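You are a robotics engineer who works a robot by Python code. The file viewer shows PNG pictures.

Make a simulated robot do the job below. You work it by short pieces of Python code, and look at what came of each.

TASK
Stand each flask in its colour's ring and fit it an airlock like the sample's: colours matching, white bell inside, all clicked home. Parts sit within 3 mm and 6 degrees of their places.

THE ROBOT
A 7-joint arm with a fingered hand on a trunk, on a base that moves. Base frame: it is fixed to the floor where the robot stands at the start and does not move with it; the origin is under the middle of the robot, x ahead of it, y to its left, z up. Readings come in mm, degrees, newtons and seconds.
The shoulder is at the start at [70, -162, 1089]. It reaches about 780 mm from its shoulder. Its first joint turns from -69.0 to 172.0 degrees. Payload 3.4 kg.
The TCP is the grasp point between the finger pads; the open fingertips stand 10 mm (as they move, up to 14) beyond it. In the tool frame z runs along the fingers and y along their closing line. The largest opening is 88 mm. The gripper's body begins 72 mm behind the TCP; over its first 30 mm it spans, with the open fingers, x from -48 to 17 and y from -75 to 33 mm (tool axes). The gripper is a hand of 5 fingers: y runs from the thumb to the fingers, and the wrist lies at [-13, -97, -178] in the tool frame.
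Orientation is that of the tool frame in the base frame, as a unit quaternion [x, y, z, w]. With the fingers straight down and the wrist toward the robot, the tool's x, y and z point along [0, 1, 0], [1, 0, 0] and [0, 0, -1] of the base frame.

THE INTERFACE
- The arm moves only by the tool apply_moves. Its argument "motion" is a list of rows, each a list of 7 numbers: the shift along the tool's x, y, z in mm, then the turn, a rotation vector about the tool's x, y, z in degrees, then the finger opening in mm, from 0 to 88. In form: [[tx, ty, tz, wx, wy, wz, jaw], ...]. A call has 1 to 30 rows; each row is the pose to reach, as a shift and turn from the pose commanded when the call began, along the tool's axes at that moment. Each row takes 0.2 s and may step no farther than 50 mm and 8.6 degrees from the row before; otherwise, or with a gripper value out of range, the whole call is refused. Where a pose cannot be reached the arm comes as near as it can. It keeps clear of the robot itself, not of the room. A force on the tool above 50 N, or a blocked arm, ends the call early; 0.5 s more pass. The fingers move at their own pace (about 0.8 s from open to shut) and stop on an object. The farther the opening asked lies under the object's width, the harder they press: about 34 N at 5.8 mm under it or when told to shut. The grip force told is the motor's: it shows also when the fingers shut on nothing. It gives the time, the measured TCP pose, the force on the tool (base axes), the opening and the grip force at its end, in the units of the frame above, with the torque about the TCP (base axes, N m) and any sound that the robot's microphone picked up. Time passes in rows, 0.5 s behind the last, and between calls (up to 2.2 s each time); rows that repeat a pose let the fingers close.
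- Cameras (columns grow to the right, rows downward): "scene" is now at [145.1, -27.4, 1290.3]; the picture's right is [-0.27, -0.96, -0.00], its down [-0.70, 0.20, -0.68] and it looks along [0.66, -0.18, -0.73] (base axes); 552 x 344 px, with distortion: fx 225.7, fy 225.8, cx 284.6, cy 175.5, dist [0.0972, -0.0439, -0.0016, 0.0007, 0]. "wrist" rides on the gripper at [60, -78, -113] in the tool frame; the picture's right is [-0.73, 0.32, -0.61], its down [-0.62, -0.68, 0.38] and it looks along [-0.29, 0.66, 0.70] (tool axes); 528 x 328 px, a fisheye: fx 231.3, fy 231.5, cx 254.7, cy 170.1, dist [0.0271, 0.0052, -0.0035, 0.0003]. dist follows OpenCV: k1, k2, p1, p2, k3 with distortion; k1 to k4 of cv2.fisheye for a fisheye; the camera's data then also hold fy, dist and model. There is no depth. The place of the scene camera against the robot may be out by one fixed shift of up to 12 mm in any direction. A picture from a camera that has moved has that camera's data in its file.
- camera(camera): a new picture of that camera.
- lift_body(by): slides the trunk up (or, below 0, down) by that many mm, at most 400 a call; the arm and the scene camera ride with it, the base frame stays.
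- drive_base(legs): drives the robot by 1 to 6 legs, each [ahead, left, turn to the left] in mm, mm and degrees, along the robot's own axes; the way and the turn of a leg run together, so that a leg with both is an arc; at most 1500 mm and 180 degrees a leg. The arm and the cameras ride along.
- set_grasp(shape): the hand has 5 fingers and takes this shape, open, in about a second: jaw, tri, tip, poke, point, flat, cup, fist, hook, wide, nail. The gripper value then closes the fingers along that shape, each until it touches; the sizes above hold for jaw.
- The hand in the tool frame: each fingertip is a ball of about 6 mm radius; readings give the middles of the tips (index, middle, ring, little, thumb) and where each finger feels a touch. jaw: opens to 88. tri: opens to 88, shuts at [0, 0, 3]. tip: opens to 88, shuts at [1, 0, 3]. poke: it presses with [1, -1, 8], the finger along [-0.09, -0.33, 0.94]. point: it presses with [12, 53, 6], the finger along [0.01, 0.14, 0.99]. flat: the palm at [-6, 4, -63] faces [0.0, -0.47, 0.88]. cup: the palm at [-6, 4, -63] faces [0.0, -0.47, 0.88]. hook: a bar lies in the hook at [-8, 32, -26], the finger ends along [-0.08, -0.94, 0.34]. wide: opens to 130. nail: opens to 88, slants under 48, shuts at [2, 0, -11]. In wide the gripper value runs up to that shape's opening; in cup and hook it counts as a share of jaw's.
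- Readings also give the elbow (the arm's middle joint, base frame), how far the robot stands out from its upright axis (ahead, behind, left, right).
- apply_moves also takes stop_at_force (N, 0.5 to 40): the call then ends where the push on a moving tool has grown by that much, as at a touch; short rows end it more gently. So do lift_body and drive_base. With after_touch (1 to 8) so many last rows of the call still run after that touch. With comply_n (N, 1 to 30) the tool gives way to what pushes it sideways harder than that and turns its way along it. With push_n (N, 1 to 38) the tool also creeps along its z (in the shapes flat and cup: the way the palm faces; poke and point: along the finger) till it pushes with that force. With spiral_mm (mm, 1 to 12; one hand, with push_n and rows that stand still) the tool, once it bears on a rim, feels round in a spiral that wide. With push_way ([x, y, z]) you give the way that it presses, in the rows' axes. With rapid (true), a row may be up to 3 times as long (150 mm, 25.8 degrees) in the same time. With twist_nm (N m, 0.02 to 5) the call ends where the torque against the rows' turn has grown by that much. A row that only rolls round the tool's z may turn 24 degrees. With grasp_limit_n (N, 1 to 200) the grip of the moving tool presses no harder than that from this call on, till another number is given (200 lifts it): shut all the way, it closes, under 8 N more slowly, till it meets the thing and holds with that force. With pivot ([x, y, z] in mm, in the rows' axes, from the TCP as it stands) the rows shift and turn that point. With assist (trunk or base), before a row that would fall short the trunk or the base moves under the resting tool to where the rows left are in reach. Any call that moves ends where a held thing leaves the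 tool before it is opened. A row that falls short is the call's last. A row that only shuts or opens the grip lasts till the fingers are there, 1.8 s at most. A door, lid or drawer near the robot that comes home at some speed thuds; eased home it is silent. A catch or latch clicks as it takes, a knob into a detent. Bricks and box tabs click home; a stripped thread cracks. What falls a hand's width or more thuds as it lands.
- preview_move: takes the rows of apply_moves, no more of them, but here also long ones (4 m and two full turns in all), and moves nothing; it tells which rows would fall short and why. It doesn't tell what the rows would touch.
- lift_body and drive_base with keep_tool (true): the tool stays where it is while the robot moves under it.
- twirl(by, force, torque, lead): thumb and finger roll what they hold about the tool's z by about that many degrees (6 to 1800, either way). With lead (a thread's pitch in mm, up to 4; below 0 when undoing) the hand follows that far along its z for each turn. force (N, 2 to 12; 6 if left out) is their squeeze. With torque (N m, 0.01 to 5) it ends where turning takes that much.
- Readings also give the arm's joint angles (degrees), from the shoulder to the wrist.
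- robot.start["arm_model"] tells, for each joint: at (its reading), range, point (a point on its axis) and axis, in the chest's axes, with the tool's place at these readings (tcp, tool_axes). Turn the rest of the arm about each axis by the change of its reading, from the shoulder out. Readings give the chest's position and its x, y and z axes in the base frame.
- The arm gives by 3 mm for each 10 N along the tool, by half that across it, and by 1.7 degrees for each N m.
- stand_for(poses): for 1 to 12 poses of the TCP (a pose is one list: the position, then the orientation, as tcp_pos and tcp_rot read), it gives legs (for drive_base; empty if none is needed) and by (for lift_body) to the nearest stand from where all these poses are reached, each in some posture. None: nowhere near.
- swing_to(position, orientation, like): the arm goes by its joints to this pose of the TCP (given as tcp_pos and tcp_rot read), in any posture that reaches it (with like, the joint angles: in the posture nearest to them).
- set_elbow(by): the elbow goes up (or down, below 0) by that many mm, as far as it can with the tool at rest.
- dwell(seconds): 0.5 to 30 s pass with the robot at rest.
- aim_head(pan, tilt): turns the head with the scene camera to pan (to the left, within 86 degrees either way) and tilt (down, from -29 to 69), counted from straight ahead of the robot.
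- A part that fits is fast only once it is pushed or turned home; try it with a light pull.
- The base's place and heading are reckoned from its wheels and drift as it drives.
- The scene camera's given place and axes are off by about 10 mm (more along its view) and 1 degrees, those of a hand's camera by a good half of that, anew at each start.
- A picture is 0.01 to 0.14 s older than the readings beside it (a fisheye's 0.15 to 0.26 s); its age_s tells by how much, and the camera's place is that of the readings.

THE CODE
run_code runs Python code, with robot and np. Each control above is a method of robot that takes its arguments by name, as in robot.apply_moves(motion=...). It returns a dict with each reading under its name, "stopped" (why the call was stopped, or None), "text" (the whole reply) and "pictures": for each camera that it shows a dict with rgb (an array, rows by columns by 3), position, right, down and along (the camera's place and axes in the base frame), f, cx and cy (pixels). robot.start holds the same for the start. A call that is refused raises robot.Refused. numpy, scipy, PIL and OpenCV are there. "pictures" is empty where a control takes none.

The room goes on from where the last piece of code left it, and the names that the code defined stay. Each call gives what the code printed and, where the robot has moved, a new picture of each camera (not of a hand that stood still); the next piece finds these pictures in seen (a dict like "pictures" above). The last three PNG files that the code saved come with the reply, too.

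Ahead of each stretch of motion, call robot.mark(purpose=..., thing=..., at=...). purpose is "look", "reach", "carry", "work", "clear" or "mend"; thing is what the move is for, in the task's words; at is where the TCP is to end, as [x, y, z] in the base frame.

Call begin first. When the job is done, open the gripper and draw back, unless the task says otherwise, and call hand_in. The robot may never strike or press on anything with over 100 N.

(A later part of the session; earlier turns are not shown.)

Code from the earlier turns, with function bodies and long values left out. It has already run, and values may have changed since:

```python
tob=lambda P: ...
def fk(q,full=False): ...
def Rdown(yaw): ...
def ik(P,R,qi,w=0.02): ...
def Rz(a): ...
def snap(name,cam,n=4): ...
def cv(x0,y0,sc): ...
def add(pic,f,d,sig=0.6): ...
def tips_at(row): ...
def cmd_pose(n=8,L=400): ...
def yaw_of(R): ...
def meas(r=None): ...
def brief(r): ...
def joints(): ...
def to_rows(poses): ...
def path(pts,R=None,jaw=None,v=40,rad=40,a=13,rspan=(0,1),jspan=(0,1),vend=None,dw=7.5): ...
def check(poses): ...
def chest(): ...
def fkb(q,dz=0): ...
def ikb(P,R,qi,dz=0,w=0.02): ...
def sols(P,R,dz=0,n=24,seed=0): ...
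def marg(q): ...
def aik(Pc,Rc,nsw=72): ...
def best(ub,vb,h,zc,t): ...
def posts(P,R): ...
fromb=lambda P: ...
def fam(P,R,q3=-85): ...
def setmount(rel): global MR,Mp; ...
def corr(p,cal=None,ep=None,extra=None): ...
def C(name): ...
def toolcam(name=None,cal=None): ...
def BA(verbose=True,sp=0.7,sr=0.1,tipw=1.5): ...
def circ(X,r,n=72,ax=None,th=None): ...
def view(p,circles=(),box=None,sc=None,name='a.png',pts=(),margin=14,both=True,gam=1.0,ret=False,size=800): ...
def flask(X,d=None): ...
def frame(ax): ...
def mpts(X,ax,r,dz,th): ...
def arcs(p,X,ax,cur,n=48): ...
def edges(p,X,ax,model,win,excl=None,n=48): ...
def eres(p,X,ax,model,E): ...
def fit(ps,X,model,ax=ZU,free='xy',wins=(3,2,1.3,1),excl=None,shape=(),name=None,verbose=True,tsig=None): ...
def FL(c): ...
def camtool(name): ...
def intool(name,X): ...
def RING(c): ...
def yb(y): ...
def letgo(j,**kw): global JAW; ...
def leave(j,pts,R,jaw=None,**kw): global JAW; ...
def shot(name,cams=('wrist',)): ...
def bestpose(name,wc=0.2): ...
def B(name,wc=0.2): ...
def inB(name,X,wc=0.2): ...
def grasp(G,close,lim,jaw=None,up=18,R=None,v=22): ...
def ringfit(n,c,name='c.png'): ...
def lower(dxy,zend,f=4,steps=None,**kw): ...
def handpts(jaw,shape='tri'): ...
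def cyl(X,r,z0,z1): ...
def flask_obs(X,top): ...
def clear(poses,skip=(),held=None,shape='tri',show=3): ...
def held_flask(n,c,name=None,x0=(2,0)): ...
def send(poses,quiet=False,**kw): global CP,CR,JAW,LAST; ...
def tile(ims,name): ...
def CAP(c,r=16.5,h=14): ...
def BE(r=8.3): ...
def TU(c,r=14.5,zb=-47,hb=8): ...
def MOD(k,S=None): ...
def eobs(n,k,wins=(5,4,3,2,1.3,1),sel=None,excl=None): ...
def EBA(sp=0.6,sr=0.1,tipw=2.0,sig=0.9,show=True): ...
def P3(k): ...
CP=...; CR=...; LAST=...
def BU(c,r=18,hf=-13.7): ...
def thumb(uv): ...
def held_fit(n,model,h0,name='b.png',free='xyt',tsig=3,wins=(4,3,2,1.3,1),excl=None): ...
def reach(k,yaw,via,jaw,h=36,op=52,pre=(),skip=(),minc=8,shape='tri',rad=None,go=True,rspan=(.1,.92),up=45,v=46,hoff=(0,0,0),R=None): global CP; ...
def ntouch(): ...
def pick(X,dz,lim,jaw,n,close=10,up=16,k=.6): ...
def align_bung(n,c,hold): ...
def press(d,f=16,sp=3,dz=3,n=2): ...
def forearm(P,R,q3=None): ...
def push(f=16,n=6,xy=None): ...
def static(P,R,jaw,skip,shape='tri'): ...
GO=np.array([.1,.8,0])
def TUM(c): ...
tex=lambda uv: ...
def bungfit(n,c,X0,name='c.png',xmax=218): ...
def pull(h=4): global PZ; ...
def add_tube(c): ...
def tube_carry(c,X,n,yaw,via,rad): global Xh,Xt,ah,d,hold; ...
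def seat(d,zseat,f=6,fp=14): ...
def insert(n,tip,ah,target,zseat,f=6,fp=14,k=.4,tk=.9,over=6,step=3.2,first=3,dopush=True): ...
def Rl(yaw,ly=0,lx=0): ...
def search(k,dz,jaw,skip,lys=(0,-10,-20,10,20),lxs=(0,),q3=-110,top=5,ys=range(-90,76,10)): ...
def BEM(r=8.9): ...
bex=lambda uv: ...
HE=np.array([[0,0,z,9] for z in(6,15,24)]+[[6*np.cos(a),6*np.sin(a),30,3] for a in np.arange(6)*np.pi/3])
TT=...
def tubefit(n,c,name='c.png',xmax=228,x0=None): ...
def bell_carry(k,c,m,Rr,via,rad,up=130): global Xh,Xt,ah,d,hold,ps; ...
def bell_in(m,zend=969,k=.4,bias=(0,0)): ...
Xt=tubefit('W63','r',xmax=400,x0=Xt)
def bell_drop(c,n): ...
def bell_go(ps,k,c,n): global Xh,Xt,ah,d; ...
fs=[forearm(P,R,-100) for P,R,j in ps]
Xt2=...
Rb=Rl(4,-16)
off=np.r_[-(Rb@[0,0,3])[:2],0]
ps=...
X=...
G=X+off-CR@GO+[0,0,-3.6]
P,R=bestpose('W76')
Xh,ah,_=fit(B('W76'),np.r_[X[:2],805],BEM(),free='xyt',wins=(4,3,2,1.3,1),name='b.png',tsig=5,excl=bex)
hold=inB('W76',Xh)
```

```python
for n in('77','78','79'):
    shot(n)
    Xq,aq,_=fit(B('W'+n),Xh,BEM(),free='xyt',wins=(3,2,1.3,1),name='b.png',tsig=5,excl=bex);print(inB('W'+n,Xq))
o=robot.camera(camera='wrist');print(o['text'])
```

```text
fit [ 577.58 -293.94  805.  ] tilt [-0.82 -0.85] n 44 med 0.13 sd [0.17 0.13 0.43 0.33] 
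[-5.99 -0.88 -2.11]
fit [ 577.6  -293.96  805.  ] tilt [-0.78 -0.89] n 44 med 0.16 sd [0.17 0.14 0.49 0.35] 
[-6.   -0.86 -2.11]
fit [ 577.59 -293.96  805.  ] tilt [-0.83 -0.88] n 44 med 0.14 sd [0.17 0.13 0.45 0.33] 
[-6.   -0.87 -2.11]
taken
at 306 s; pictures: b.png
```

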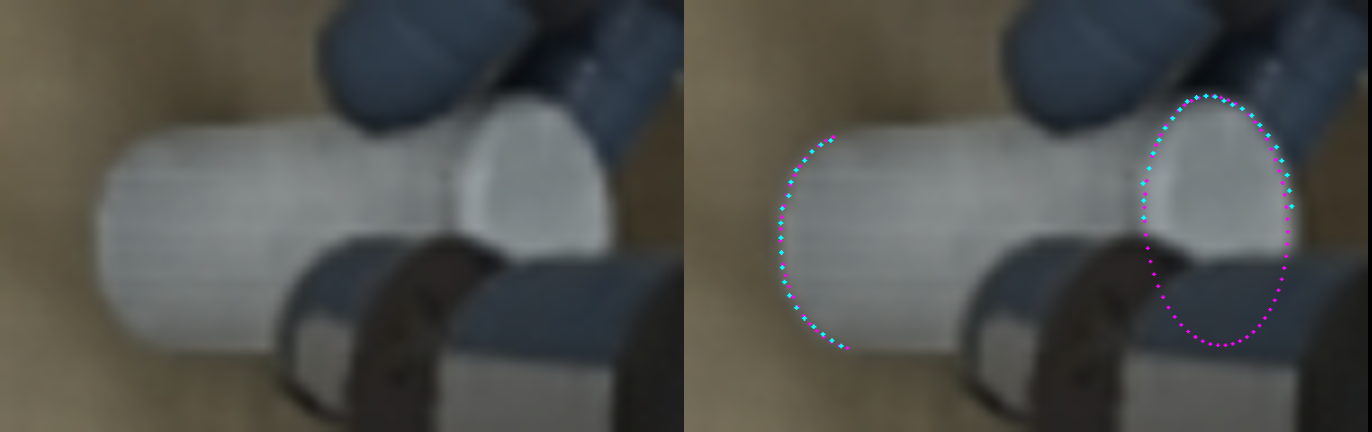

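```python
robot.mark(purpose='reach',thing='white bell for the blue airlock',at=[float(x) for x in CP])
o=robot.dwell(seconds=2);print(o['touch'],o['fingertips'],o['finger_gap'],o['gripper_force'],o['clock'])
LAST=o;shot('77')
Xq,aq,_=fit(B('W77'),Xh,BEM(),free='xyt',wins=(3,2,1.3,1),name='b.png',tsig=5,excl=bex);print(inB('W77',Xq))
Xh,ah=Xq,aq;hold=inB('W77',Xh);atool=bestpose('W77')[1].T@ah
HE0=HE.copy();HEl=np.array([[*(hold-atool*z),9] for z in(9,18,27)]+[[*(hold-atool*33+6*np.array([np.cos(t),np.sin(t),0])),3] for t in np.arange(6)*np.pi/3])
tp=inB('W77',Xh-ah*35.6)
for yaw in(30,40,50):
    Rr=Rl(yaw,-16);T=TT['b']+[0,0,8]-Rr@tp
    ps=path([CP+[0,0,62]]+[fromb(v) for v in [[660,30,925],[685,195,1018]]]+[T+[0,0,19],T],Rr,v=47,a=11,rad=[45,70,45,17],vend=4,rspan=(.25,.85))
    check(ps);clear(ps[:-3],skip=('be3',),held=HEl,show=5)
    fs=[forearm(P_,R_,-105) for P_,R_,j in ps];print(yaw,min(f[0] for f in fs),[int(f[1][5]) for f in fs],fs[-1])
```

```text
[[4.6, 2.9, 3.8], [-6.1, 7.7, 3.2], None, None, [-1.0, -9.0, 2.4]] [[8.6, 6.4, 3.1], [-6.9, 10.8, 2.9], [-22.2, -4.0, -54.8], [-31.3, -4.7, -58.6], [0.5, -12.6, 2.2]] 10.5 8.0 308.0
fit [ 577.99 -293.75  805.  ] tilt [1.41 0.67] n 46 med 0.12 sd [0.15 0.16 0.4  0.37] 
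[-5.66 -0.48 -2.45]
19 rows: every row is in reach
clearance [('sample', 16.7, 0, [-37.0, -2.0, -43.0]), ('fl_b', 20.5, 15, [9.0, -1.0, 29.0]), ('rack', 23.0, 0, [8.0, 22.0, -6.0]), ('fl_g', 69.0, 15, [7.0, 16.0, 3.0]), ('cap_r', 75.2, 0, [2.0, -26.0, -22.0])]
30 56.4 [-53, -54, -57, -65, -72, -76, -80, -82, -82, -82, -81, -80, -79, -79, -79, -79, -79, -79, -79] (250.6, array([ 106.,   37., -105.,  113.,   58.,  -79.,   67.]))
19 rows: every row is in reach
clearance [('sample', 16.7, 0, [-37.0, -2.0, -43.0]), ('fl_b', 20.5, 15, [9.0, -1.0, 29.0]), ('rack', 23.0, 0, [8.0, 22.0, -6.0]), ('fl_g', 67.9, 15, [7.0, 16.0, 3.0]), ('cap_r', 75.2, 0, [2.0, -26.0, -22.0])]
40 56.4 [-53, -54, -57, -65, -72, -75, -76, -77, -77, -76, -75, -73, -72, -72, -72, -72, -72, -72, -71] (243.8, array([ 107.,   40., -106.,  115.,   58.,  -71.,   58.]))
19 rows: every row is in reach
clearance [('sample', 16.7, 0, [-37.0, -2.0, -43.0]), ('fl_b', 20.5, 15, [9.0, -1.0, 29.0]), ('rack', 23.0, 0, [8.0, 22.0, -6.0]), ('fl_g', 67.2, 15, [8.0, 19.0, -1.0]), ('cap_r', 75.2, 0, [2.0, -26.0, -22.0])]
50 56.4 [-53, -54, -57, -65, -72, -73, -74, -73, -72, -70, -68, -65, -65, -64, -65, -65, -65, -64, -64] (234.3, array([ 107.,   43., -105.,  116.,   60.,  -64.,   47.]))
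at 308 s; pictures: scene, wrist, b.png
```

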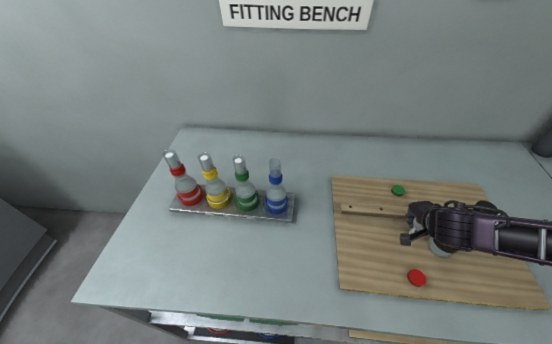

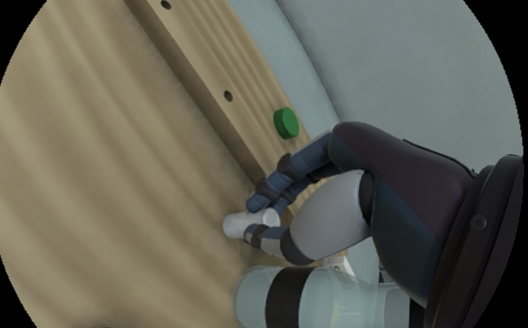

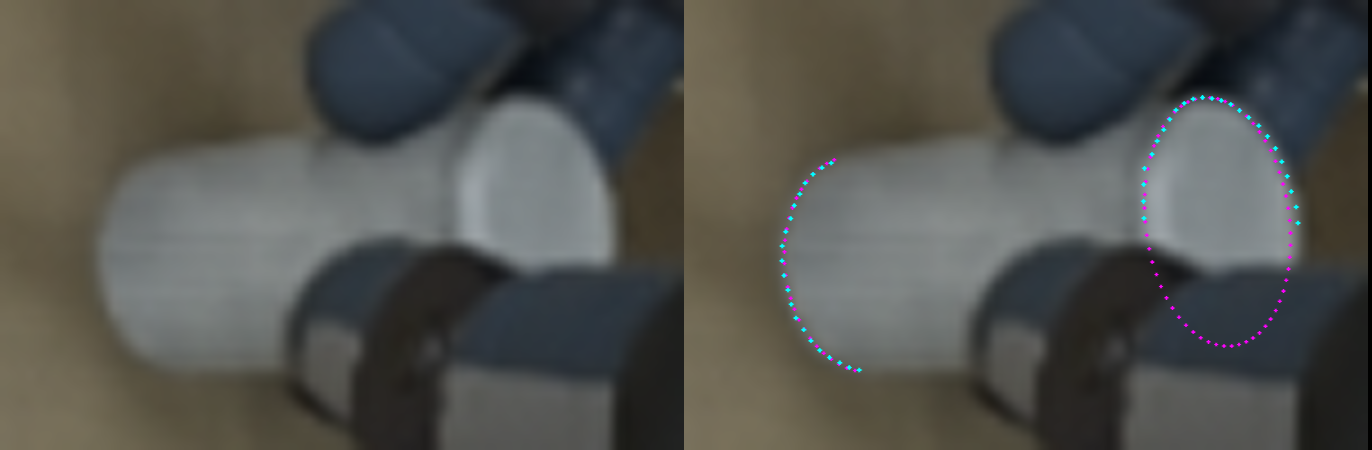

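```python
Rr=Rl(48,-16);T=TT['b']+[0,0,9]-Rr@tp
ps=path([CP+[0,0,62]]+[fromb(v) for v in [[660,30,925],[685,190,1020]]]+[T+[0,0,20],T],Rr,v=44,a=10,rad=[45,70,45,17],vend=4,rspan=(.22,.85))
if check(ps) and clear(ps[:-3],skip=('be3',),held=HEl,show=5)>12:
    bell_go(ps,'be3','b','78');print(LAST['touch'])
```

```text
19 rows: every row is in reach
clearance [('sample', 16.7, 0, [-37.0, -2.0, -43.0]), ('fl_b', 22.3, 15, [9.0, -1.0, 29.0]), ('rack', 22.9, 0, [8.0, 22.0, -6.0]), ('fl_g', 68.4, 15, [7.0, 16.0, 3.0]), ('cap_r', 75.1, 0, [2.0, -26.0, -22.0])]
t 312.2 stop None | P [732.1  54.2 997.3] err [ 0.5  -0.11 -0.67] yaw 31.4 tilt [  8.19 -13.44] F [-1.1, 0.1, 0.2] M [-0.04, 0.0, 0.02] gap 10.4 grip 8.1
    {'touch': [[4.2, 1.6, 3.7], [-6.4, 7.7, 2.0], None, None, [-1.9, -8.0, 1.9]], "joints allow a turn about the tool's z of": [90.0, -90.0]}
   q [102.9, 43.4, -99.1, 115.8, 58.6, -69.9, 47.2] elbow [497.3, -215.9, 1200.1] chest [202.8, 120.7, 1150.5] base [165.1, 117.5, 4.0] tips [[7.9, 5.7, 3.3], [-6.9, 10.8, 2.9], [-22.2, -4.0, -54.8], [-31.3, -4.7, -58.6], [0.5, -12.6, 2.2]]
fit [ 734.85   49.33 1001.3 ] tilt [-0.23  3.24] n 44 med 0.12 sd [0.24 0.11 0.52 0.31] 
[-5.88 -0.24 -2.39]
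fit [732.59  49.75 957.3 ] tilt  n 64 med 0.30 sd [0.13 0.15] 
pose [732.65  53.56 997.24] cmd [731.6   54.31 997.97] tip [734.99  47.31 965.76] shift [-2.41  2.44 -8.46]
[[4.2, 1.6, 3.7], [-6.4, 7.7, 2.0], None, None, [-1.9, -8.0, 1.9]]
at 312 s; pictures: scene, wrist, b.png, c.png
```

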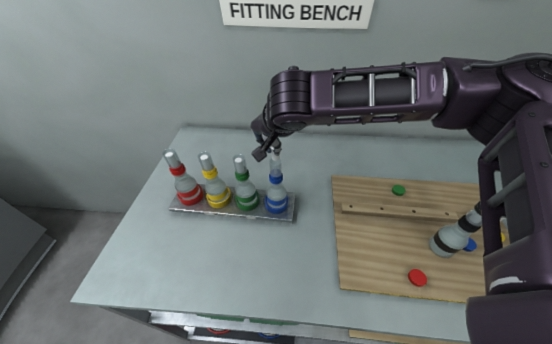

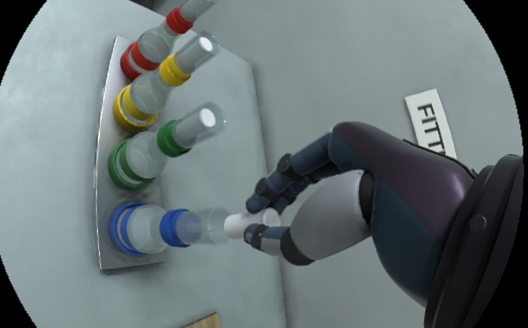

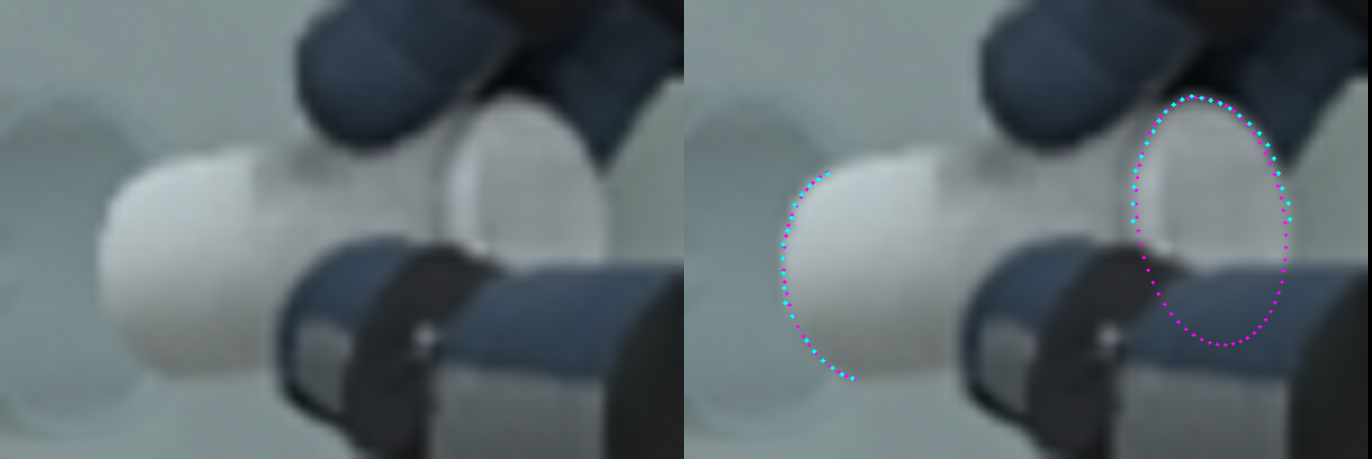

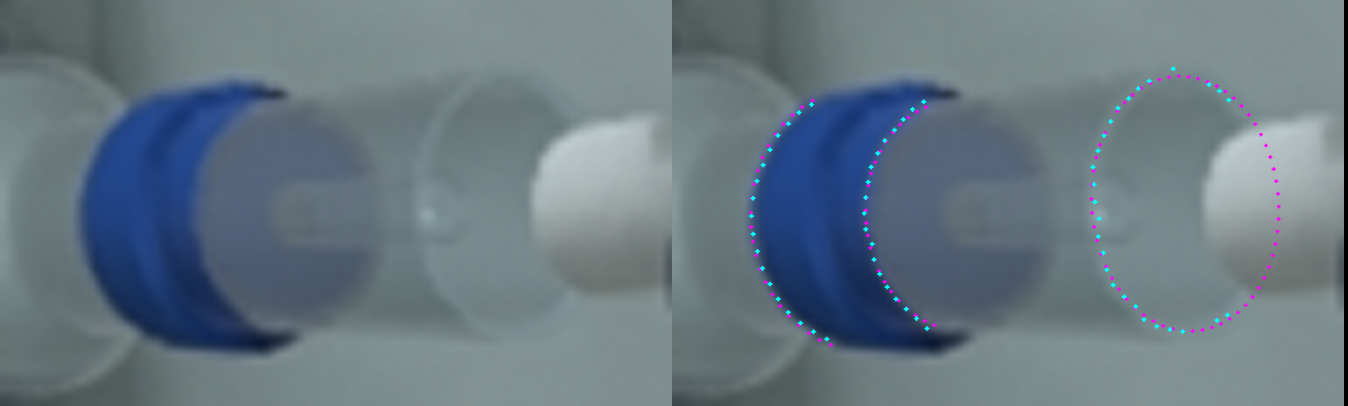

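```python
Xt=np.r_[(Xt[:2]*.6+TT['b'][:2]*.4),957.3]
hold=inB('W78',Xh)
insert('W78',Xh-ah*35.6,ah,Xt,970.6,f=2.5,over=0,step=4.5,first=4,dopush=False,tk=.9)
shot('79');P,R=bestpose('W79')
Xh,ah,_=fit(B('W79'),P+R@hold,BEM(),free='xyt',wins=(3,2,1.3,1),name='b.png',excl=bex,tsig=2);print(Xh,Xt,inB('W79',Xh))
Xt2=tubefit('W79','b');print(Xt2)
```

```text
shift [-1.46  0.22] turn [ 2.92  0.21 -0.  ]
t 315.0 stop None | P [732.   55.4 971.7] err [1.86 0.87 1.1 ] yaw 31.9 tilt [  7.93 -10.54] F [0.3, -0.1, -0.1] M [0.01, 0.01, 0.04] gap 10.9 grip 7.6
    {'touch': [[3.3, 3.3, 4.4], [-5.4, 8.1, 1.7], None, None, [-0.7, -8.9, 1.9]], "joints allow a turn about the tool's z of": [100.0, -90.0]}
z 971.7 expected 970.6 HEARD None
fit [733.47  50.65 975.02] tilt [-1.79  0.77] n 44 med 0.11 sd [0.19 0.11 0.43 0.29] 
[733.47  50.65 975.02] [732.99  49.45 957.3 ] [-5.56 -0.48 -2.47]
fit [734.72  49.78 957.3 ] tilt  n 38 med 0.16 sd [0.12 0.16] 
[734.72  49.78 957.3 ]
at 315 s; pictures: scene, wrist, b.png, c.png
```

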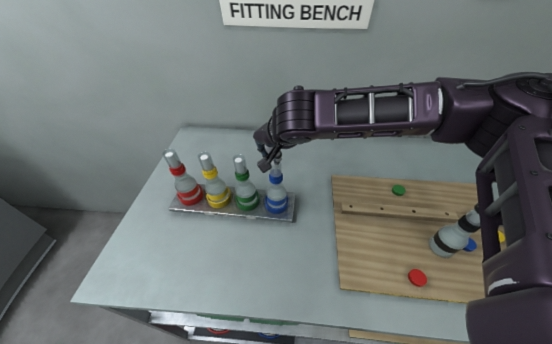

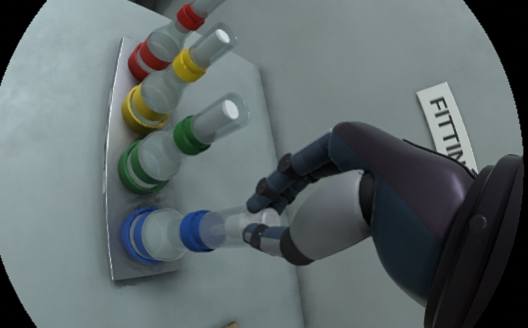

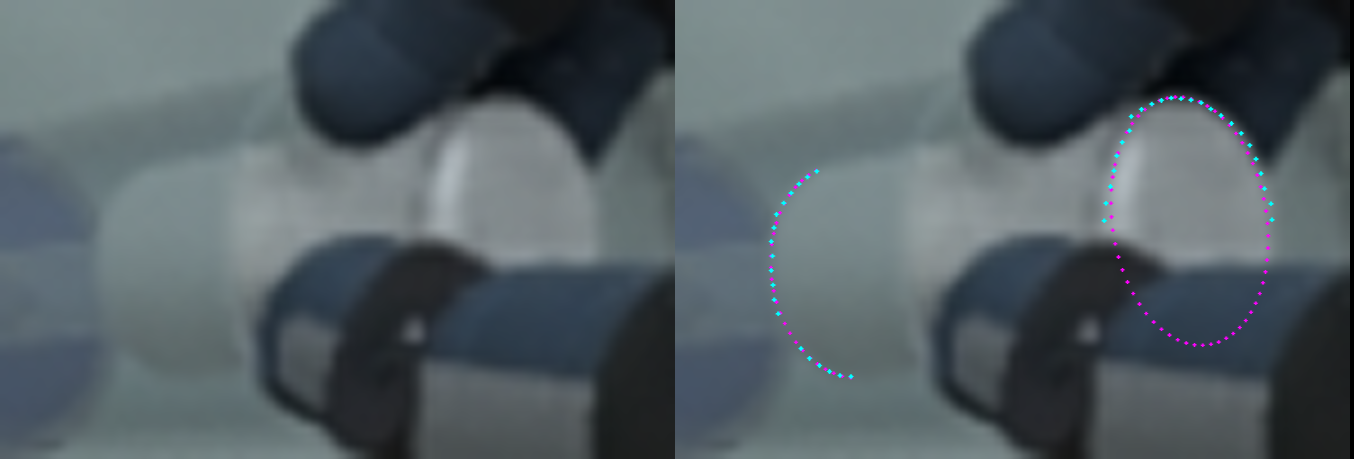

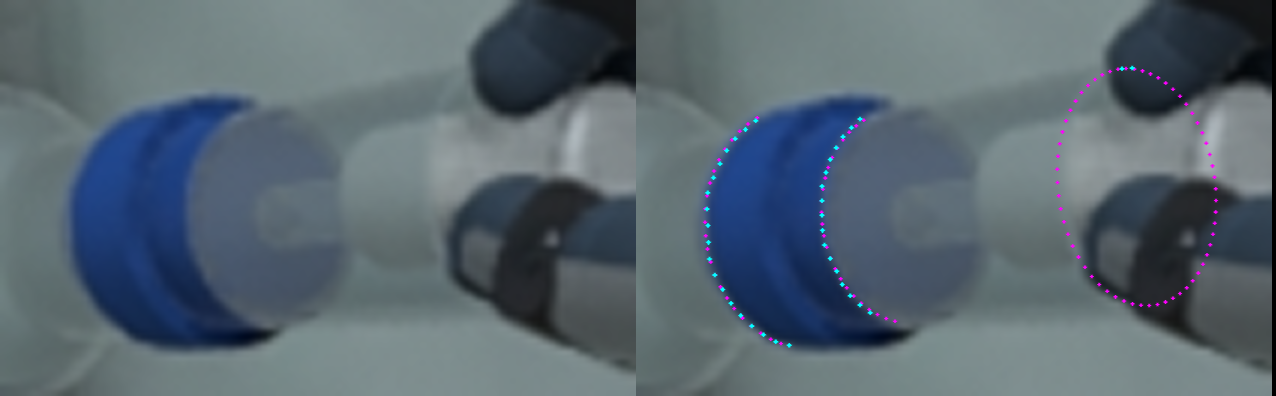

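```python
Xt=Xt2
bell_drop('b','80')
Xt2,_,_=fit(B('W80'),Xt,TUM('b')[:2]+[(18,-65.3,'near','bi',.2)],free='xy',wins=(3,2,1.3,1),name='c.png',excl=lambda uv:(uv[0]>232 and uv[1]>230));print('blue tube',Xt2)
for k in('cap_r','cap_g','cap_b','cap_y'): print(P3(k));search(k,-1.5,48,[],ys=range(-90,76,5),lys=(0,),top=7)
```

```text
t 316.5 stop None | P [732.   55.4 971.8] err [1.86 0.87 1.2 ] yaw 31.9 tilt [  7.93 -10.54] F [0.3, 0.6, -0.2] M [-0.01, 0.02, -0.04] gap 33.3 grip 0.1
    {'mean force': [-0.01, -0.18, -0.12], "joints allow a turn about the tool's z of": [100.0, -90.0]}
None
fit [737.59  48.91 950.  ] tilt  n 33 med 0.15 sd [0.14 0.16] 
bell [737.59  48.91 950.  ] tube [734.72  49.78 957.3 ]
fit [734.58  49.4  957.3 ] tilt  n 54 med 0.19 sd [0.12 0.13] 
blue tube [734.58  49.4  957.3 ]
[ 473.3  -236.87  780.89]
cap_r
   (25.0, -30, 0, 0, (37, 'sample'), 144.5, [57, 94, -116, 138, 3, -72, 130])
   (25.0, -25, 0, 0, (37, 'sample'), 144.6, [47, 95, -107, 137, 0, -68, 128])
   (25.0, -20, 0, 0, (38, 'sample'), 144.5, [48, 96, -109, 137, -3, -63, 124])
   (25.0, -15, 0, 0, (39, 'sample'), 143.1, [49, 98, -110, 136, -6, -59, 122])
   (25.0, -10, 0, 0, (40, 'sample'), 141.2, [48, 99, -110, 135, -9, -54, 119])
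   (25.0, -5, 0, 0, (38, 'sample'), 137.7, [48, 100, -110, 134, -11, -49, 116])
   (25.0, 0, 0, 0, (37, 'sample'), 133.9, [48, 101, -110, 133, -14, -45, 114])
[ 715.81 -327.46  780.89]
cap_g
   (25.0, -75, 0, 0, (34, 'rack'), 72.1, [78, 57, -109, 69, 57, -75, 123])
   (25.0, -70, 0, 0, (36, 'rack'), 67.8, [78, 59, -110, 72, 55, -72, 120])
   (25.0, -65, 0, 0, (38, 'rack'), 64.0, [78, 60, -110, 74, 53, -70, 118])
   (25.0, -60, 0, 0, (40, 'rack'), 60.2, [79, 62, -111, 76, 51, -67, 115])
   (25.0, -55, 0, 0, (41, 'rack'), 54.5, [78, 63, -109, 78, 48, -65, 112])
   (25.0, -50, 0, 0, (39, 'rack'), 50.2, [78, 65, -110, 80, 47, -62, 109])
   (25.0, -45, 0, 0, (36, 'rack'), 46.5, [78, 66, -111, 81, 45, -59, 106])
[ 526.75 -404.51  780.89]
cap_b
   (18.0, 10, 0, 0, (18, 'rack'), 63.1, [62, 101, -111, 91, 152, -4, -58])
   (17.0, -10, 0, 0, (17, 'sample'), 43.4, [63, 102, -111, 99, 19, -16, 90])
   (17.0, -5, 0, 0, (17, 'rack'), 48.6, [62, 102, -110, 97, 20, -12, 85])
   (17.0, 0, 0, 0, (17, 'rack'), 53.6, [61, 102, -110, 95, 25, -7, 77])
   (17.0, 5, 0, 0, (17, 'rack'), 58.4, [60, 102, -109, 93, 57, -2, 41])
   (12.0, -15, 0, 0, (12, 'sample'), 38.0, [60, 102, -109, 100, 18, -21, 96])
   (7.0, -20, 0, 0, (7, 'sample'), 32.5, [61, 101, -109, 102, 19, -26, 99])
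[ 533.02 -488.37  780.89]
cap_y
   (8.0, -55, 0, 0, (8, 'sign'), 15.0, [67, 94, -110, 85, 43, -41, 104])
   (6.0, -50, 0, 0, (6, 'sign'), 22.6, [67, 95, -110, 85, 42, -37, 101])
   (5.53, -60, 0, 0, (8, 'sample'), 7.9, [67, 93, -110, 84, 45, -45, 107])
   (4.0, -45, 0, 0, (4, 'sign'), 30.7, [66, 95, -110, 84, 41, -33, 97])
at 317 s; pictures: scene, wrist, b.png, c.png
```

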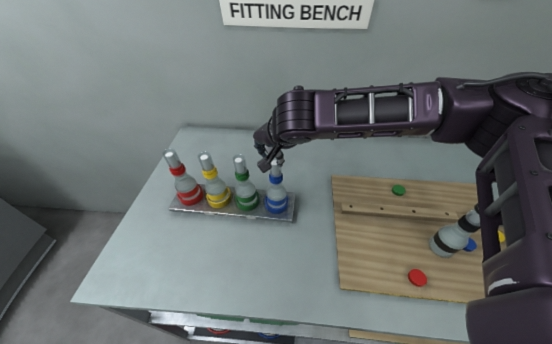

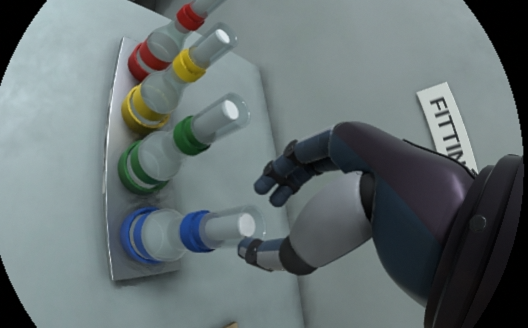

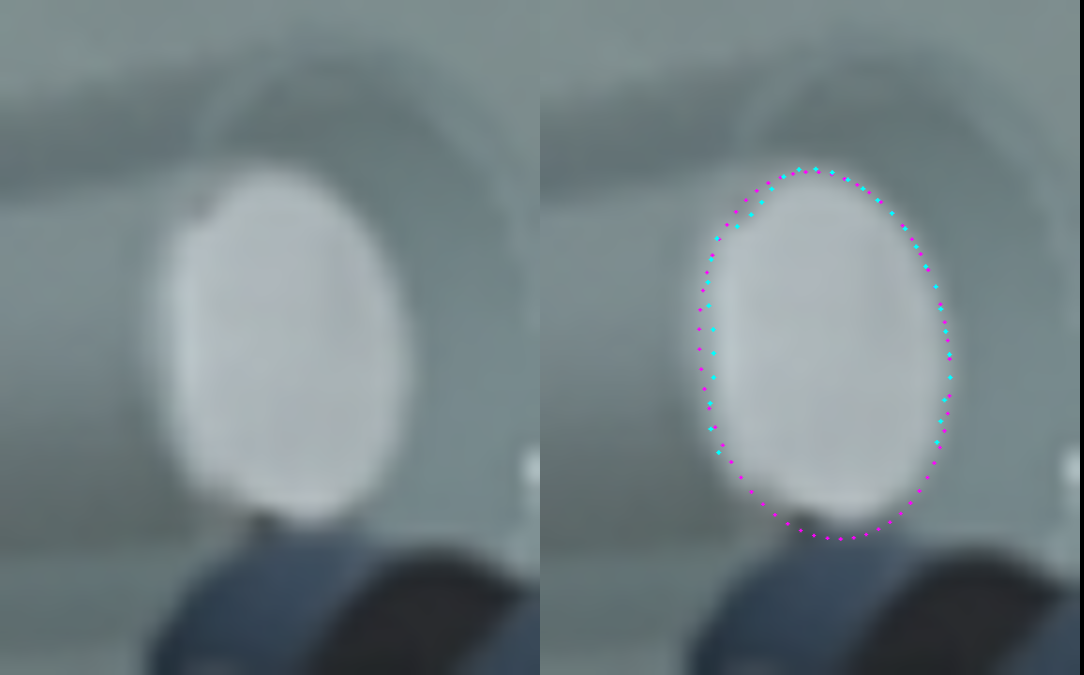

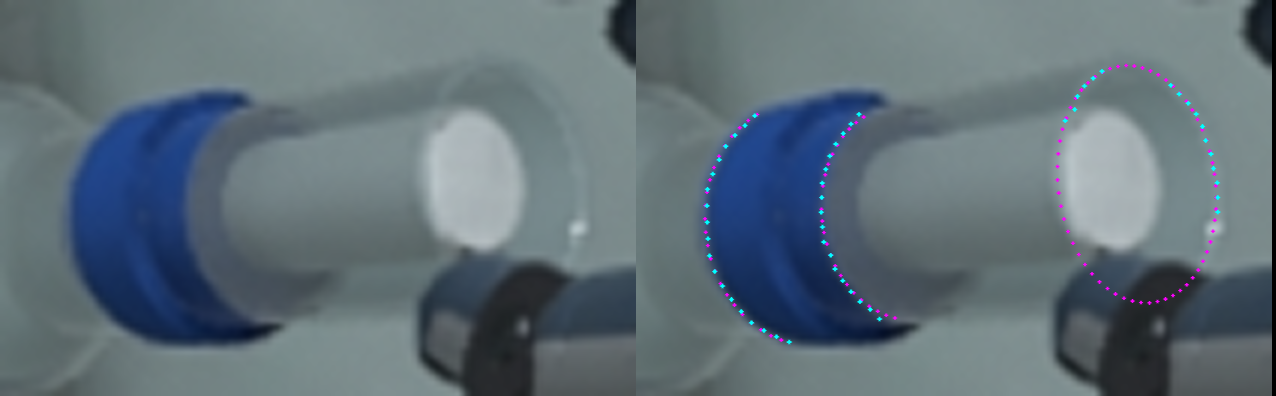

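```python
import io,contextlib
def quiet(f,*a,**k):
    with contextlib.redirect_stdout(io.StringIO()): return f(*a,**k)
hex_=lambda uv:(uv[0]>234 and uv[1]>233) or (uv[0]>250 and uv[1]<206 and uv[1]>150)
def belloff(n,c,b0=None):
    p=B(n)
    Xt_,_,_=quiet(fit,p,TT[c],TUM(c)[:2]+[(18,-65.3,'near',c+'i',.2)],free='xy',wins=(4,3,2,1.3,1),name=None,excl=hex_)
    x0=np.r_[Xt_[:2]+(b0 if b0 is not None else 0),950]
    Xb,_,_=quiet(fit,p,x0,BEM()[:1],free='xy',wins=(3,2,1.3,1),name=None,excl=hex_) if False else quiet(fit,p,x0,BEM()[:2],free='xy',wins=(3,2,1.3,1),name=None,excl=hex_)
    v=Xb-p['position'];s=v[:2]/-v[2]
    return Xt_,Xb,s
RES={}
for c,ns in dict(r=['W64','W67','W68','W69','W72','W74'],y=['W69','W72','W73','W74','W78','W80'],g=['W74','W78','W79','W80'],b=['W80']).items():
    for n in ns:
        try:
            a,b,s=belloff(n,c);RES[(c,n)]=(b-a)[:2],s;print(c,n,'tube',a[:2],'off',(b-a)[:2],'slope',s)
        except Exception as e: print(c,n,'fail',e)
A=[];bb=[]
for (c,n),(o,s) in RES.items():
    for k in range(2):
        r=np.zeros(9);r['rygb'.index(c)*2+k]=1;r[8]=s[k];A.append(r);bb.append(o[k])
sol=np.linalg.lstsq(np.array(A),np.array(bb),rcond=None)[0];print(sol,np.std(np.array(A)@sol-bb))
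```

```text
r W64 tube [809.64 296.65] off [-0.18  0.27] slope [ 0.76 -0.13]
r W67 tube [809.4  296.23] off [0.07 1.37] slope [0.75 0.33]
r W68 tube [809.04 296.42] off [0.5  1.31] slope [0.99 0.44]
r W69 tube [809.94 296.49] off [0.49 1.75] slope [1.   0.44]
r W72 tube [810.23 296.49] off [0.2  2.25] slope [0.9  0.82]
r W74 tube [809.41 296.72] off [0.68 2.97] slope [1.15 1.05]
y W69 tube [784.17 214.72] off [1.41 0.45] slope [ 0.8  -0.21]
y W72 tube [784.15 214.84] off [1.29 1.61] slope [0.75 0.3 ]
y W73 tube [783.39 215.2 ] off [1.54 1.57] slope [0.95 0.41]
y W74 tube [783.64 215.18] off [1.8  1.78] slope [0.96 0.41]
y W78 tube [782.99 214.47] off [2.4  2.36] slope [1.23 0.93]
y W80 tube [785.66 215.64] off [3.48 4.48] slope [1.52 1.19]
g W74 tube [759.58 134.19] off [-0.02  1.21] slope [ 0.76 -0.22]
g W78 tube [758.92 133.62] off [0.36 2.18] slope [1.03 0.34]
g W79 tube [761.44 134.46] off [1.64 3.53] slope [1.29 0.46]
g W80 tube [761.34 134.3 ] off [1.76 2.86] slope [1.29 0.46]
b W80 tube [734.59  49.4 ] off [ 2.99 -0.47] slope [ 1.06 -0.33]
[-2.06  0.41 -0.64  0.76 -1.84  1.79  0.29  0.36  2.54] 0.27070014443895835
at 317 s; pictures: none, as the robot has not moved
```

```python
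def belloff2(n,c,mod,b0,name=None):
    p=B(n)
    Xt_,_,_=quiet(fit,p,TT[c],TUM(c)[:2]+[(18,-65.3,'near',c+'i',.2)],free='xy',wins=(4,3,2,1.3,1),name=None,excl=hex_)
    v=Xt_-[0,0,7]-p['position'];s=v[:2]/-v[2]
    x0=np.r_[Xt_[:2]+b0,950]
    Xb,_,_=quiet(fit,p,x0,mod,free='xy',wins=(2.5,2,1.3,1),name=name,excl=hex_)
    v=Xb+[0,0,mod[0][1]]-p['position'];s=v[:2]/-v[2]
    return Xt_,Xb,s
VW=dict(r=['W64','W67','W68','W69','W72','W74'],y=['W69','W72','W73','W74','W78'],g=['W74','W78','W79','W80'],b=['W80'])
def solveoff(mod,VW,init):
    RS={}
    for c,ns in VW.items():
        for n in ns:
            try:
                a,b,s=belloff2(n,c,mod,init(c,n));RS[(c,n)]=(b-a)[:2],s;print(c,n,'off',(b-a)[:2],'slope',s)
            except Exception as e: print(c,n,'fail',e)
    A=[];bb=[]
    for (c,n),(o,s) in RS.items():
        for k in range(2):
            r=np.zeros(9);r['rygb'.index(c)*2+k]=1;r[8]=s[k];A.append(r);bb.append(o[k])
    sol=np.linalg.lstsq(np.array(A),np.array(bb),rcond=None)[0];print('SOL',sol,np.std(np.array(A)@sol-bb))
solveoff(BEM()[:1],VW,lambda c,n:RES[(c,n)][0])
solveoff(BEM()[2:],VW,lambda c,n:RES[(c,n)][0]*.5)
belloff2('W80','b',BEM()[2:],np.array([1,0]),'b.png')
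```

```text
r W64 off [-0.14  0.34] slope [ 0.76 -0.13]
r W67 off [-0.09  1.2 ] slope [0.75 0.33]
r W68 off [0.43 1.27] slope [0.99 0.43]
r W69 off [0.51 1.27] slope [1.   0.44]
r W72 off [0.18 2.03] slope [0.9  0.82]
r W74 off [0.88 2.68] slope [1.15 1.05]
y W69 off [1.38 0.34] slope [ 0.8  -0.22]
y W72 off [1.28 1.42] slope [0.75 0.3 ]
y W73 off [1.56 1.45] slope [0.96 0.41]
y W74 off [1.82 1.61] slope [0.96 0.41]
y W78 off [1.95 2.17] slope [1.22 0.93]
g W74 off [-0.03  1.22] slope [ 0.76 -0.22]
g W78 off [0.26 2.19] slope [1.03 0.34]
g W79 off [1.86 2.93] slope [1.29 0.46]
g W80 off [1.85 2.81] slope [1.29 0.46]
b W80 off [ 2.89 -0.3 ] slope [ 1.06 -0.33]
SOL [-1.61  0.46 -0.33  0.64 -1.26  1.76  0.71  0.37  2.05] 0.21222960117383685
r W64 off [-1.    0.24] slope [ 0.59 -0.1 ]
r W67 off [-0.77  0.9 ] slope [0.61 0.27]
r W68 off [-0.72  0.78] slope [0.77 0.34]
r W69 off [-0.68  0.69] slope [0.77 0.34]
r W72 off [-0.75  1.26] slope [0.73 0.66]
r W74 off [-0.6   1.55] slope [0.89 0.82]
y W69 off [0.51 0.42] slope [ 0.62 -0.17]
y W72 off [0.59 0.97] slope [0.61 0.24]
y W73 off [0.66 0.84] slope [0.74 0.32]
y W74 off [0.61 1.07] slope [0.74 0.32]
y W78 off [0.58 0.96] slope [0.96 0.73]
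g W74 off [-0.76  1.53] slope [ 0.59 -0.17]
g W78 off [-0.37  2.15] slope [0.82 0.27]
g W79 off [-0.58  2.17] slope [0.96 0.34]
g W80 off [-0.52  2.24] slope [0.96 0.34]
b W80 off [1.3  0.41] slope [ 0.8  -0.24]
SOL [-1.47  0.52 -0.14  0.57 -1.38  1.83  0.51  0.65  0.99] 0.1259301743178281
at 317 s; pictures: b.png
```

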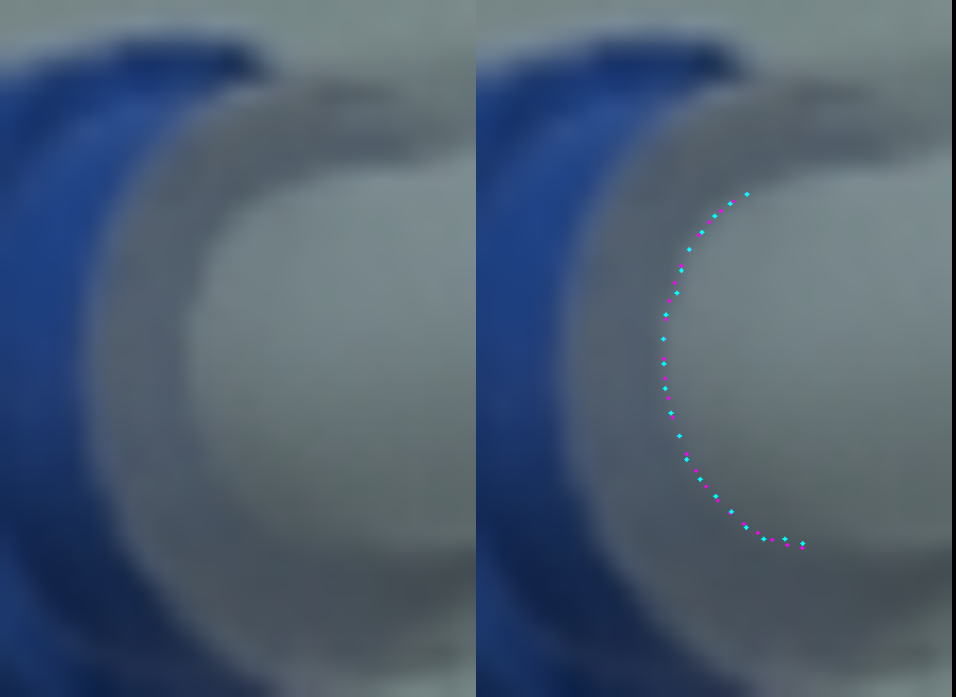

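```python
print(MOD('cap_r'))
for yaw,via in [(20,[[660,170,1015],[590,20,880],[524,-88,845]]),(30,[[660,170,1015],[590,20,880],[524,-88,845]])]:
    ps=reach('cap_r',yaw,via,50,h=30,op=32,go=False,rad=[30,60,70,28],up=44,rspan=(.1,.75))[1:]
    clear(ps,skip=('fl_b',),show=5)
    fs=[forearm(P,R,-105) for P,R,j in ps];print([f[1].astype(int).tolist() for f in fs[::2]],fs[-1])
```

```text
(780.8902132769504, [(17.840332992909477, 0, 'far', 'ri', -0.05), (17.840332992909477, -11.708474050848277, 'near', 'ri', 0.1)])
17 rows: every row is in reach
clearance [('fl_b', 6.2, 0, [0.0, -22.0, 2.0]), ('cap_r', 23.0, 16, [7.0, 31.0, 3.0]), ('fl_g', 34.4, 0, [9.0, 33.0, -14.0])]
clearance [('cap_r', 23.0, 15, [7.0, 31.0, 3.0]), ('fl_g', 36.1, 0, [9.0, 33.0, -14.0]), ('sample', 37.9, 15, [-37.0, 26.0, -45.0]), ('rack', 107.8, 9, [-7.0, 30.0, 3.0]), ('fl_y', 114.8, 0, [10.0, 38.0, -36.0])]
[[105, 45, -105, 116, 57, -63, 51], [111, 51, -105, 122, 63, -65, 49], [108, 68, -105, 133, 59, -67, 52], [94, 82, -102, 140, 48, -63, 56], [82, 96, -104, 142, 37, -52, 60], [70, 109, -105, 140, 29, -36, 61], [57, 114, -105, 136, 11, -24, 74], [49, 111, -105, 132, -10, -22, 94]] (119.1, array([  49.,  110., -105.,  132.,  -11.,  -22.,   95.]))
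17 rows: every row is in reach
clearance [('fl_b', 6.2, 0, [0.0, -22.0, 2.0]), ('cap_r', 23.0, 16, [7.0, 31.0, 3.0]), ('fl_g', 34.4, 0, [9.0, 33.0, -14.0])]
clearance [('cap_r', 23.0, 15, [7.0, 31.0, 3.0]), ('fl_g', 36.1, 0, [9.0, 33.0, -14.0]), ('sample', 40.6, 15, [-37.0, 26.0, -45.0]), ('rack', 108.5, 9, [-7.0, 30.0, 3.0]), ('fl_y', 114.8, 0, [10.0, 38.0, -36.0])]
[[105, 45, -105, 116, 57, -63, 51], [111, 51, -105, 121, 63, -65, 48], [109, 68, -106, 133, 61, -64, 48], [101, 83, -109, 139, 52, -58, 48], [82, 98, -103, 139, 45, -45, 46], [70, 110, -104, 137, 42, -29, 41], [60, 115, -105, 133, 30, -16, 47], [50, 111, -104, 129, -6, -12, 83]] (107.9, array([  50.,  111., -105.,  128.,   -8.,  -12.,   85.]))
at 317 s; pictures: scene, wrist
```

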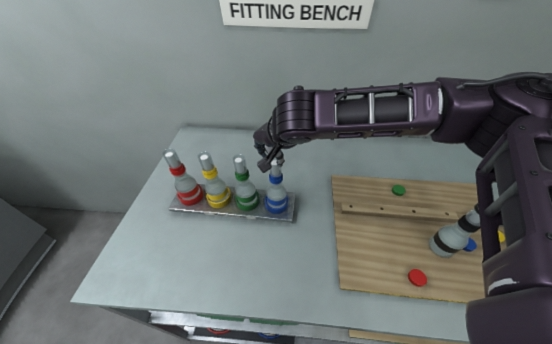

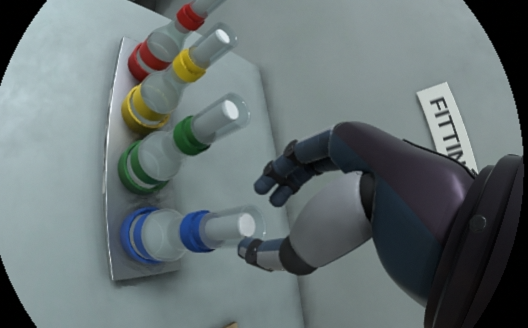

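```python
ps=reach('cap_r',20,[[680,170,1012],[622,15,868],[523,-92,838]],50,h=28,op=32,go=False,rad=[30,60,70,26],up=44,rspan=(.1,.75))[1:]
fs=[forearm(P,R,-105) for P,R,j in ps];print([int(f[1][3]) for f in fs])
robot.mark(purpose='reach',thing='red cap',at=[float(x) for x in P3('cap_r')])
if check(ps) and clear(ps,skip=('fl_b',),show=5)>12:
    send(ps);joints();shot('81')
    X,_,_=fit(B('W81'),P3('cap_r'),MOD('cap_r')[1],free='xy',wins=(5,3,2,1.3,1),name='b.png');print(X,P3('cap_r'),bestpose('W81',0)[0],CP)
```

```text
17 rows: every row is in reach
clearance [('fl_b', 6.2, 0, [0.0, -22.0, 2.0]), ('cap_r', 21.2, 16, [7.0, 31.0, 3.0]), ('fl_g', 34.4, 0, [9.0, 33.0, -14.0])]
[116, 117, 120, 125, 129, 132, 134, 134, 135, 136, 137, 136, 135, 133, 132, 132]
16 rows: every row is in reach
clearance [('cap_r', 21.2, 15, [7.0, 31.0, 3.0]), ('fl_g', 36.1, 0, [9.0, 33.0, -14.0]), ('sample', 37.5, 15, [-37.0, 26.0, -45.0]), ('rack', 85.2, 9, [-7.0, 30.0, 3.0]), ('fl_y', 114.8, 0, [10.0, 38.0, -36.0])]
t 320.9 stop None | P [ 472.7 -236.6  808.6] err [ 0.19  0.43 -0.29] yaw 3.8 tilt [0.16 0.17] F [0.1, 0.4, 1.0] M [-0.01, -0.03, 0.0] gap 48.6 grip 0.1
    {"joints allow a turn about the tool's z of": [50.0, -20.0]}
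   q [79.2, 115.4, -125.3, 131.9, 18.5, -23.9, 58.7] elbow [154.2, -335.0, 1150.1] chest [202.7, 119.3, 1150.0] base [165.1, 117.5, 4.0] tips [[7.3, 30.0, 2.9], [-7.6, 30.1, 3.3], [-20.7, -6.2, -46.7], [-31.1, -7.3, -52.3], [0.4, -31.2, 1.2]]
fit [ 472.5  -237.49  780.89] tilt  n 47 med 0.17 sd [0.11 0.1 ] 
[ 472.5  -237.49  780.89] [ 473.3  -236.87  780.89] [ 472.35 -236.97  808.75] [ 472.51 -237.03  808.89]
at 321 s; pictures: scene, wrist, b.png
```

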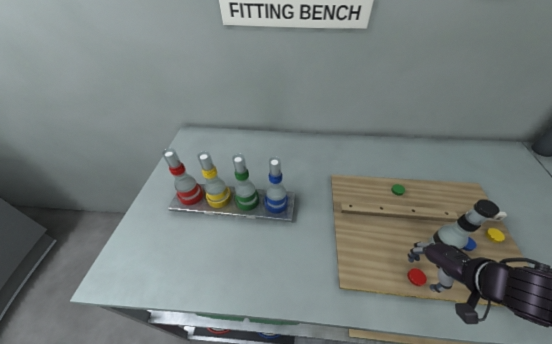

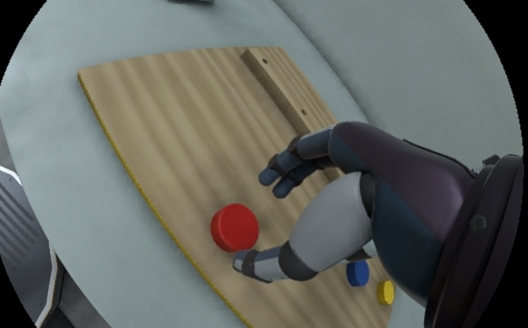

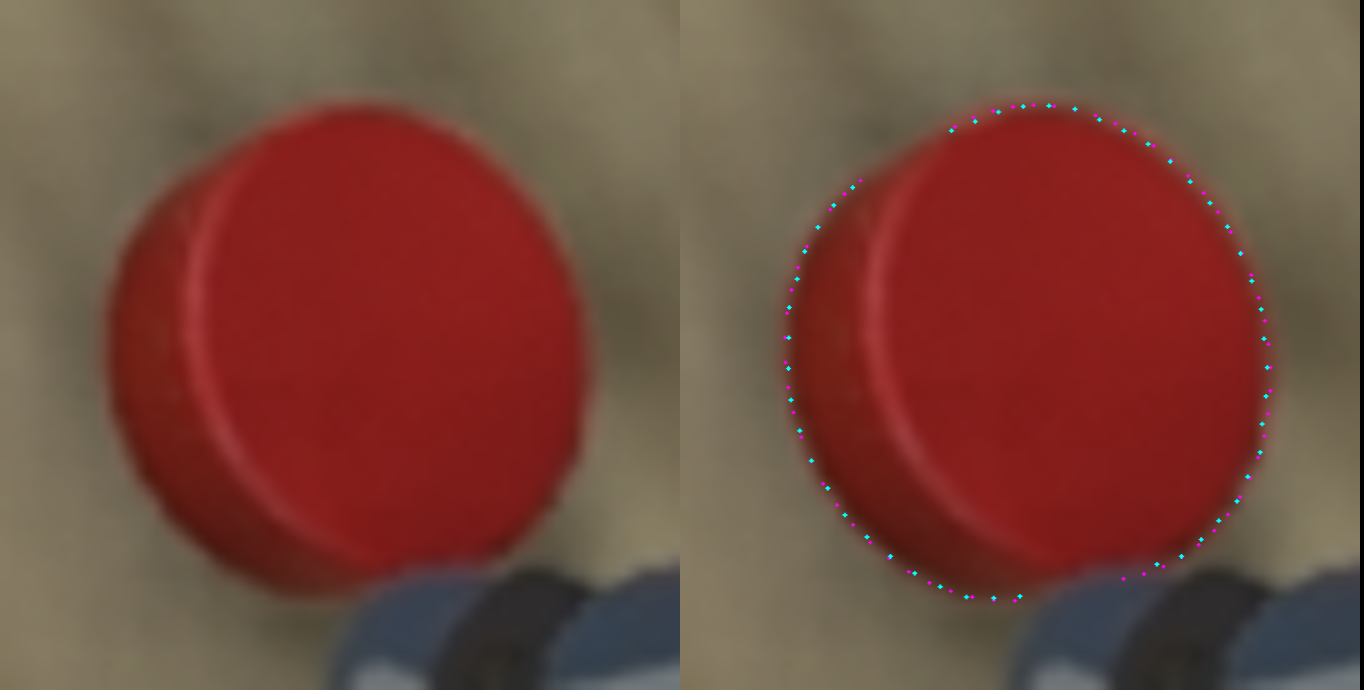

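```python
pick(X,-1.1,18,48,'W81',close=10,up=14)
print(LAST['touch'],LAST['fingertips'])
shot('82');P,R=bestpose('W82')
cex=lambda uv:(uv[0]>234 and uv[1]>228)
Xh,ah,_=fit(B('W82'),np.r_[(P+R@GO)[:2],780.9],MOD('cap_r')[1],free='xy',wins=(4,3,2,1.3,1),name='b.png',excl=cex);hold=inB('W82',Xh);print(Xh,hold,P)
```

```text
5 rows: every row is in reach
t 323.4 stop None | P [ 471.2 -237.2  780.6] err [-0.6   0.48  0.81] yaw 3.8 tilt [0.08 0.08] F [-0.2, 0.6, 0.3] M [0.0, 0.02, 0.02] gap 26.8 grip 17.7
    {'touch': [[6.8, 17.2, 3.0], [-5.3, 15.9, 2.6], None, None, [0.3, -18.1, 1.0]], "joints allow a turn about the tool's z of": [60.0, -20.0]}
[[6.8, 17.2, 3.0], [-5.3, 15.9, 2.6], None, None, [0.3, -18.1, 1.0]] [[7.5, 20.2, 3.5], [-7.1, 18.6, 2.9], [-21.5, -6.1, -51.5], [-29.7, -6.5, -56.1], [-0.6, -20.7, 1.7]]
fit [ 472.8  -236.35  780.9 ] tilt  n 32 med 0.27 sd [0.2  0.13] 
[ 472.8  -236.35  780.9 ] [ 0.59  1.35 -0.82] [ 471.49 -237.03  780.08]
at 323 s; pictures: scene, wrist, b.png
```

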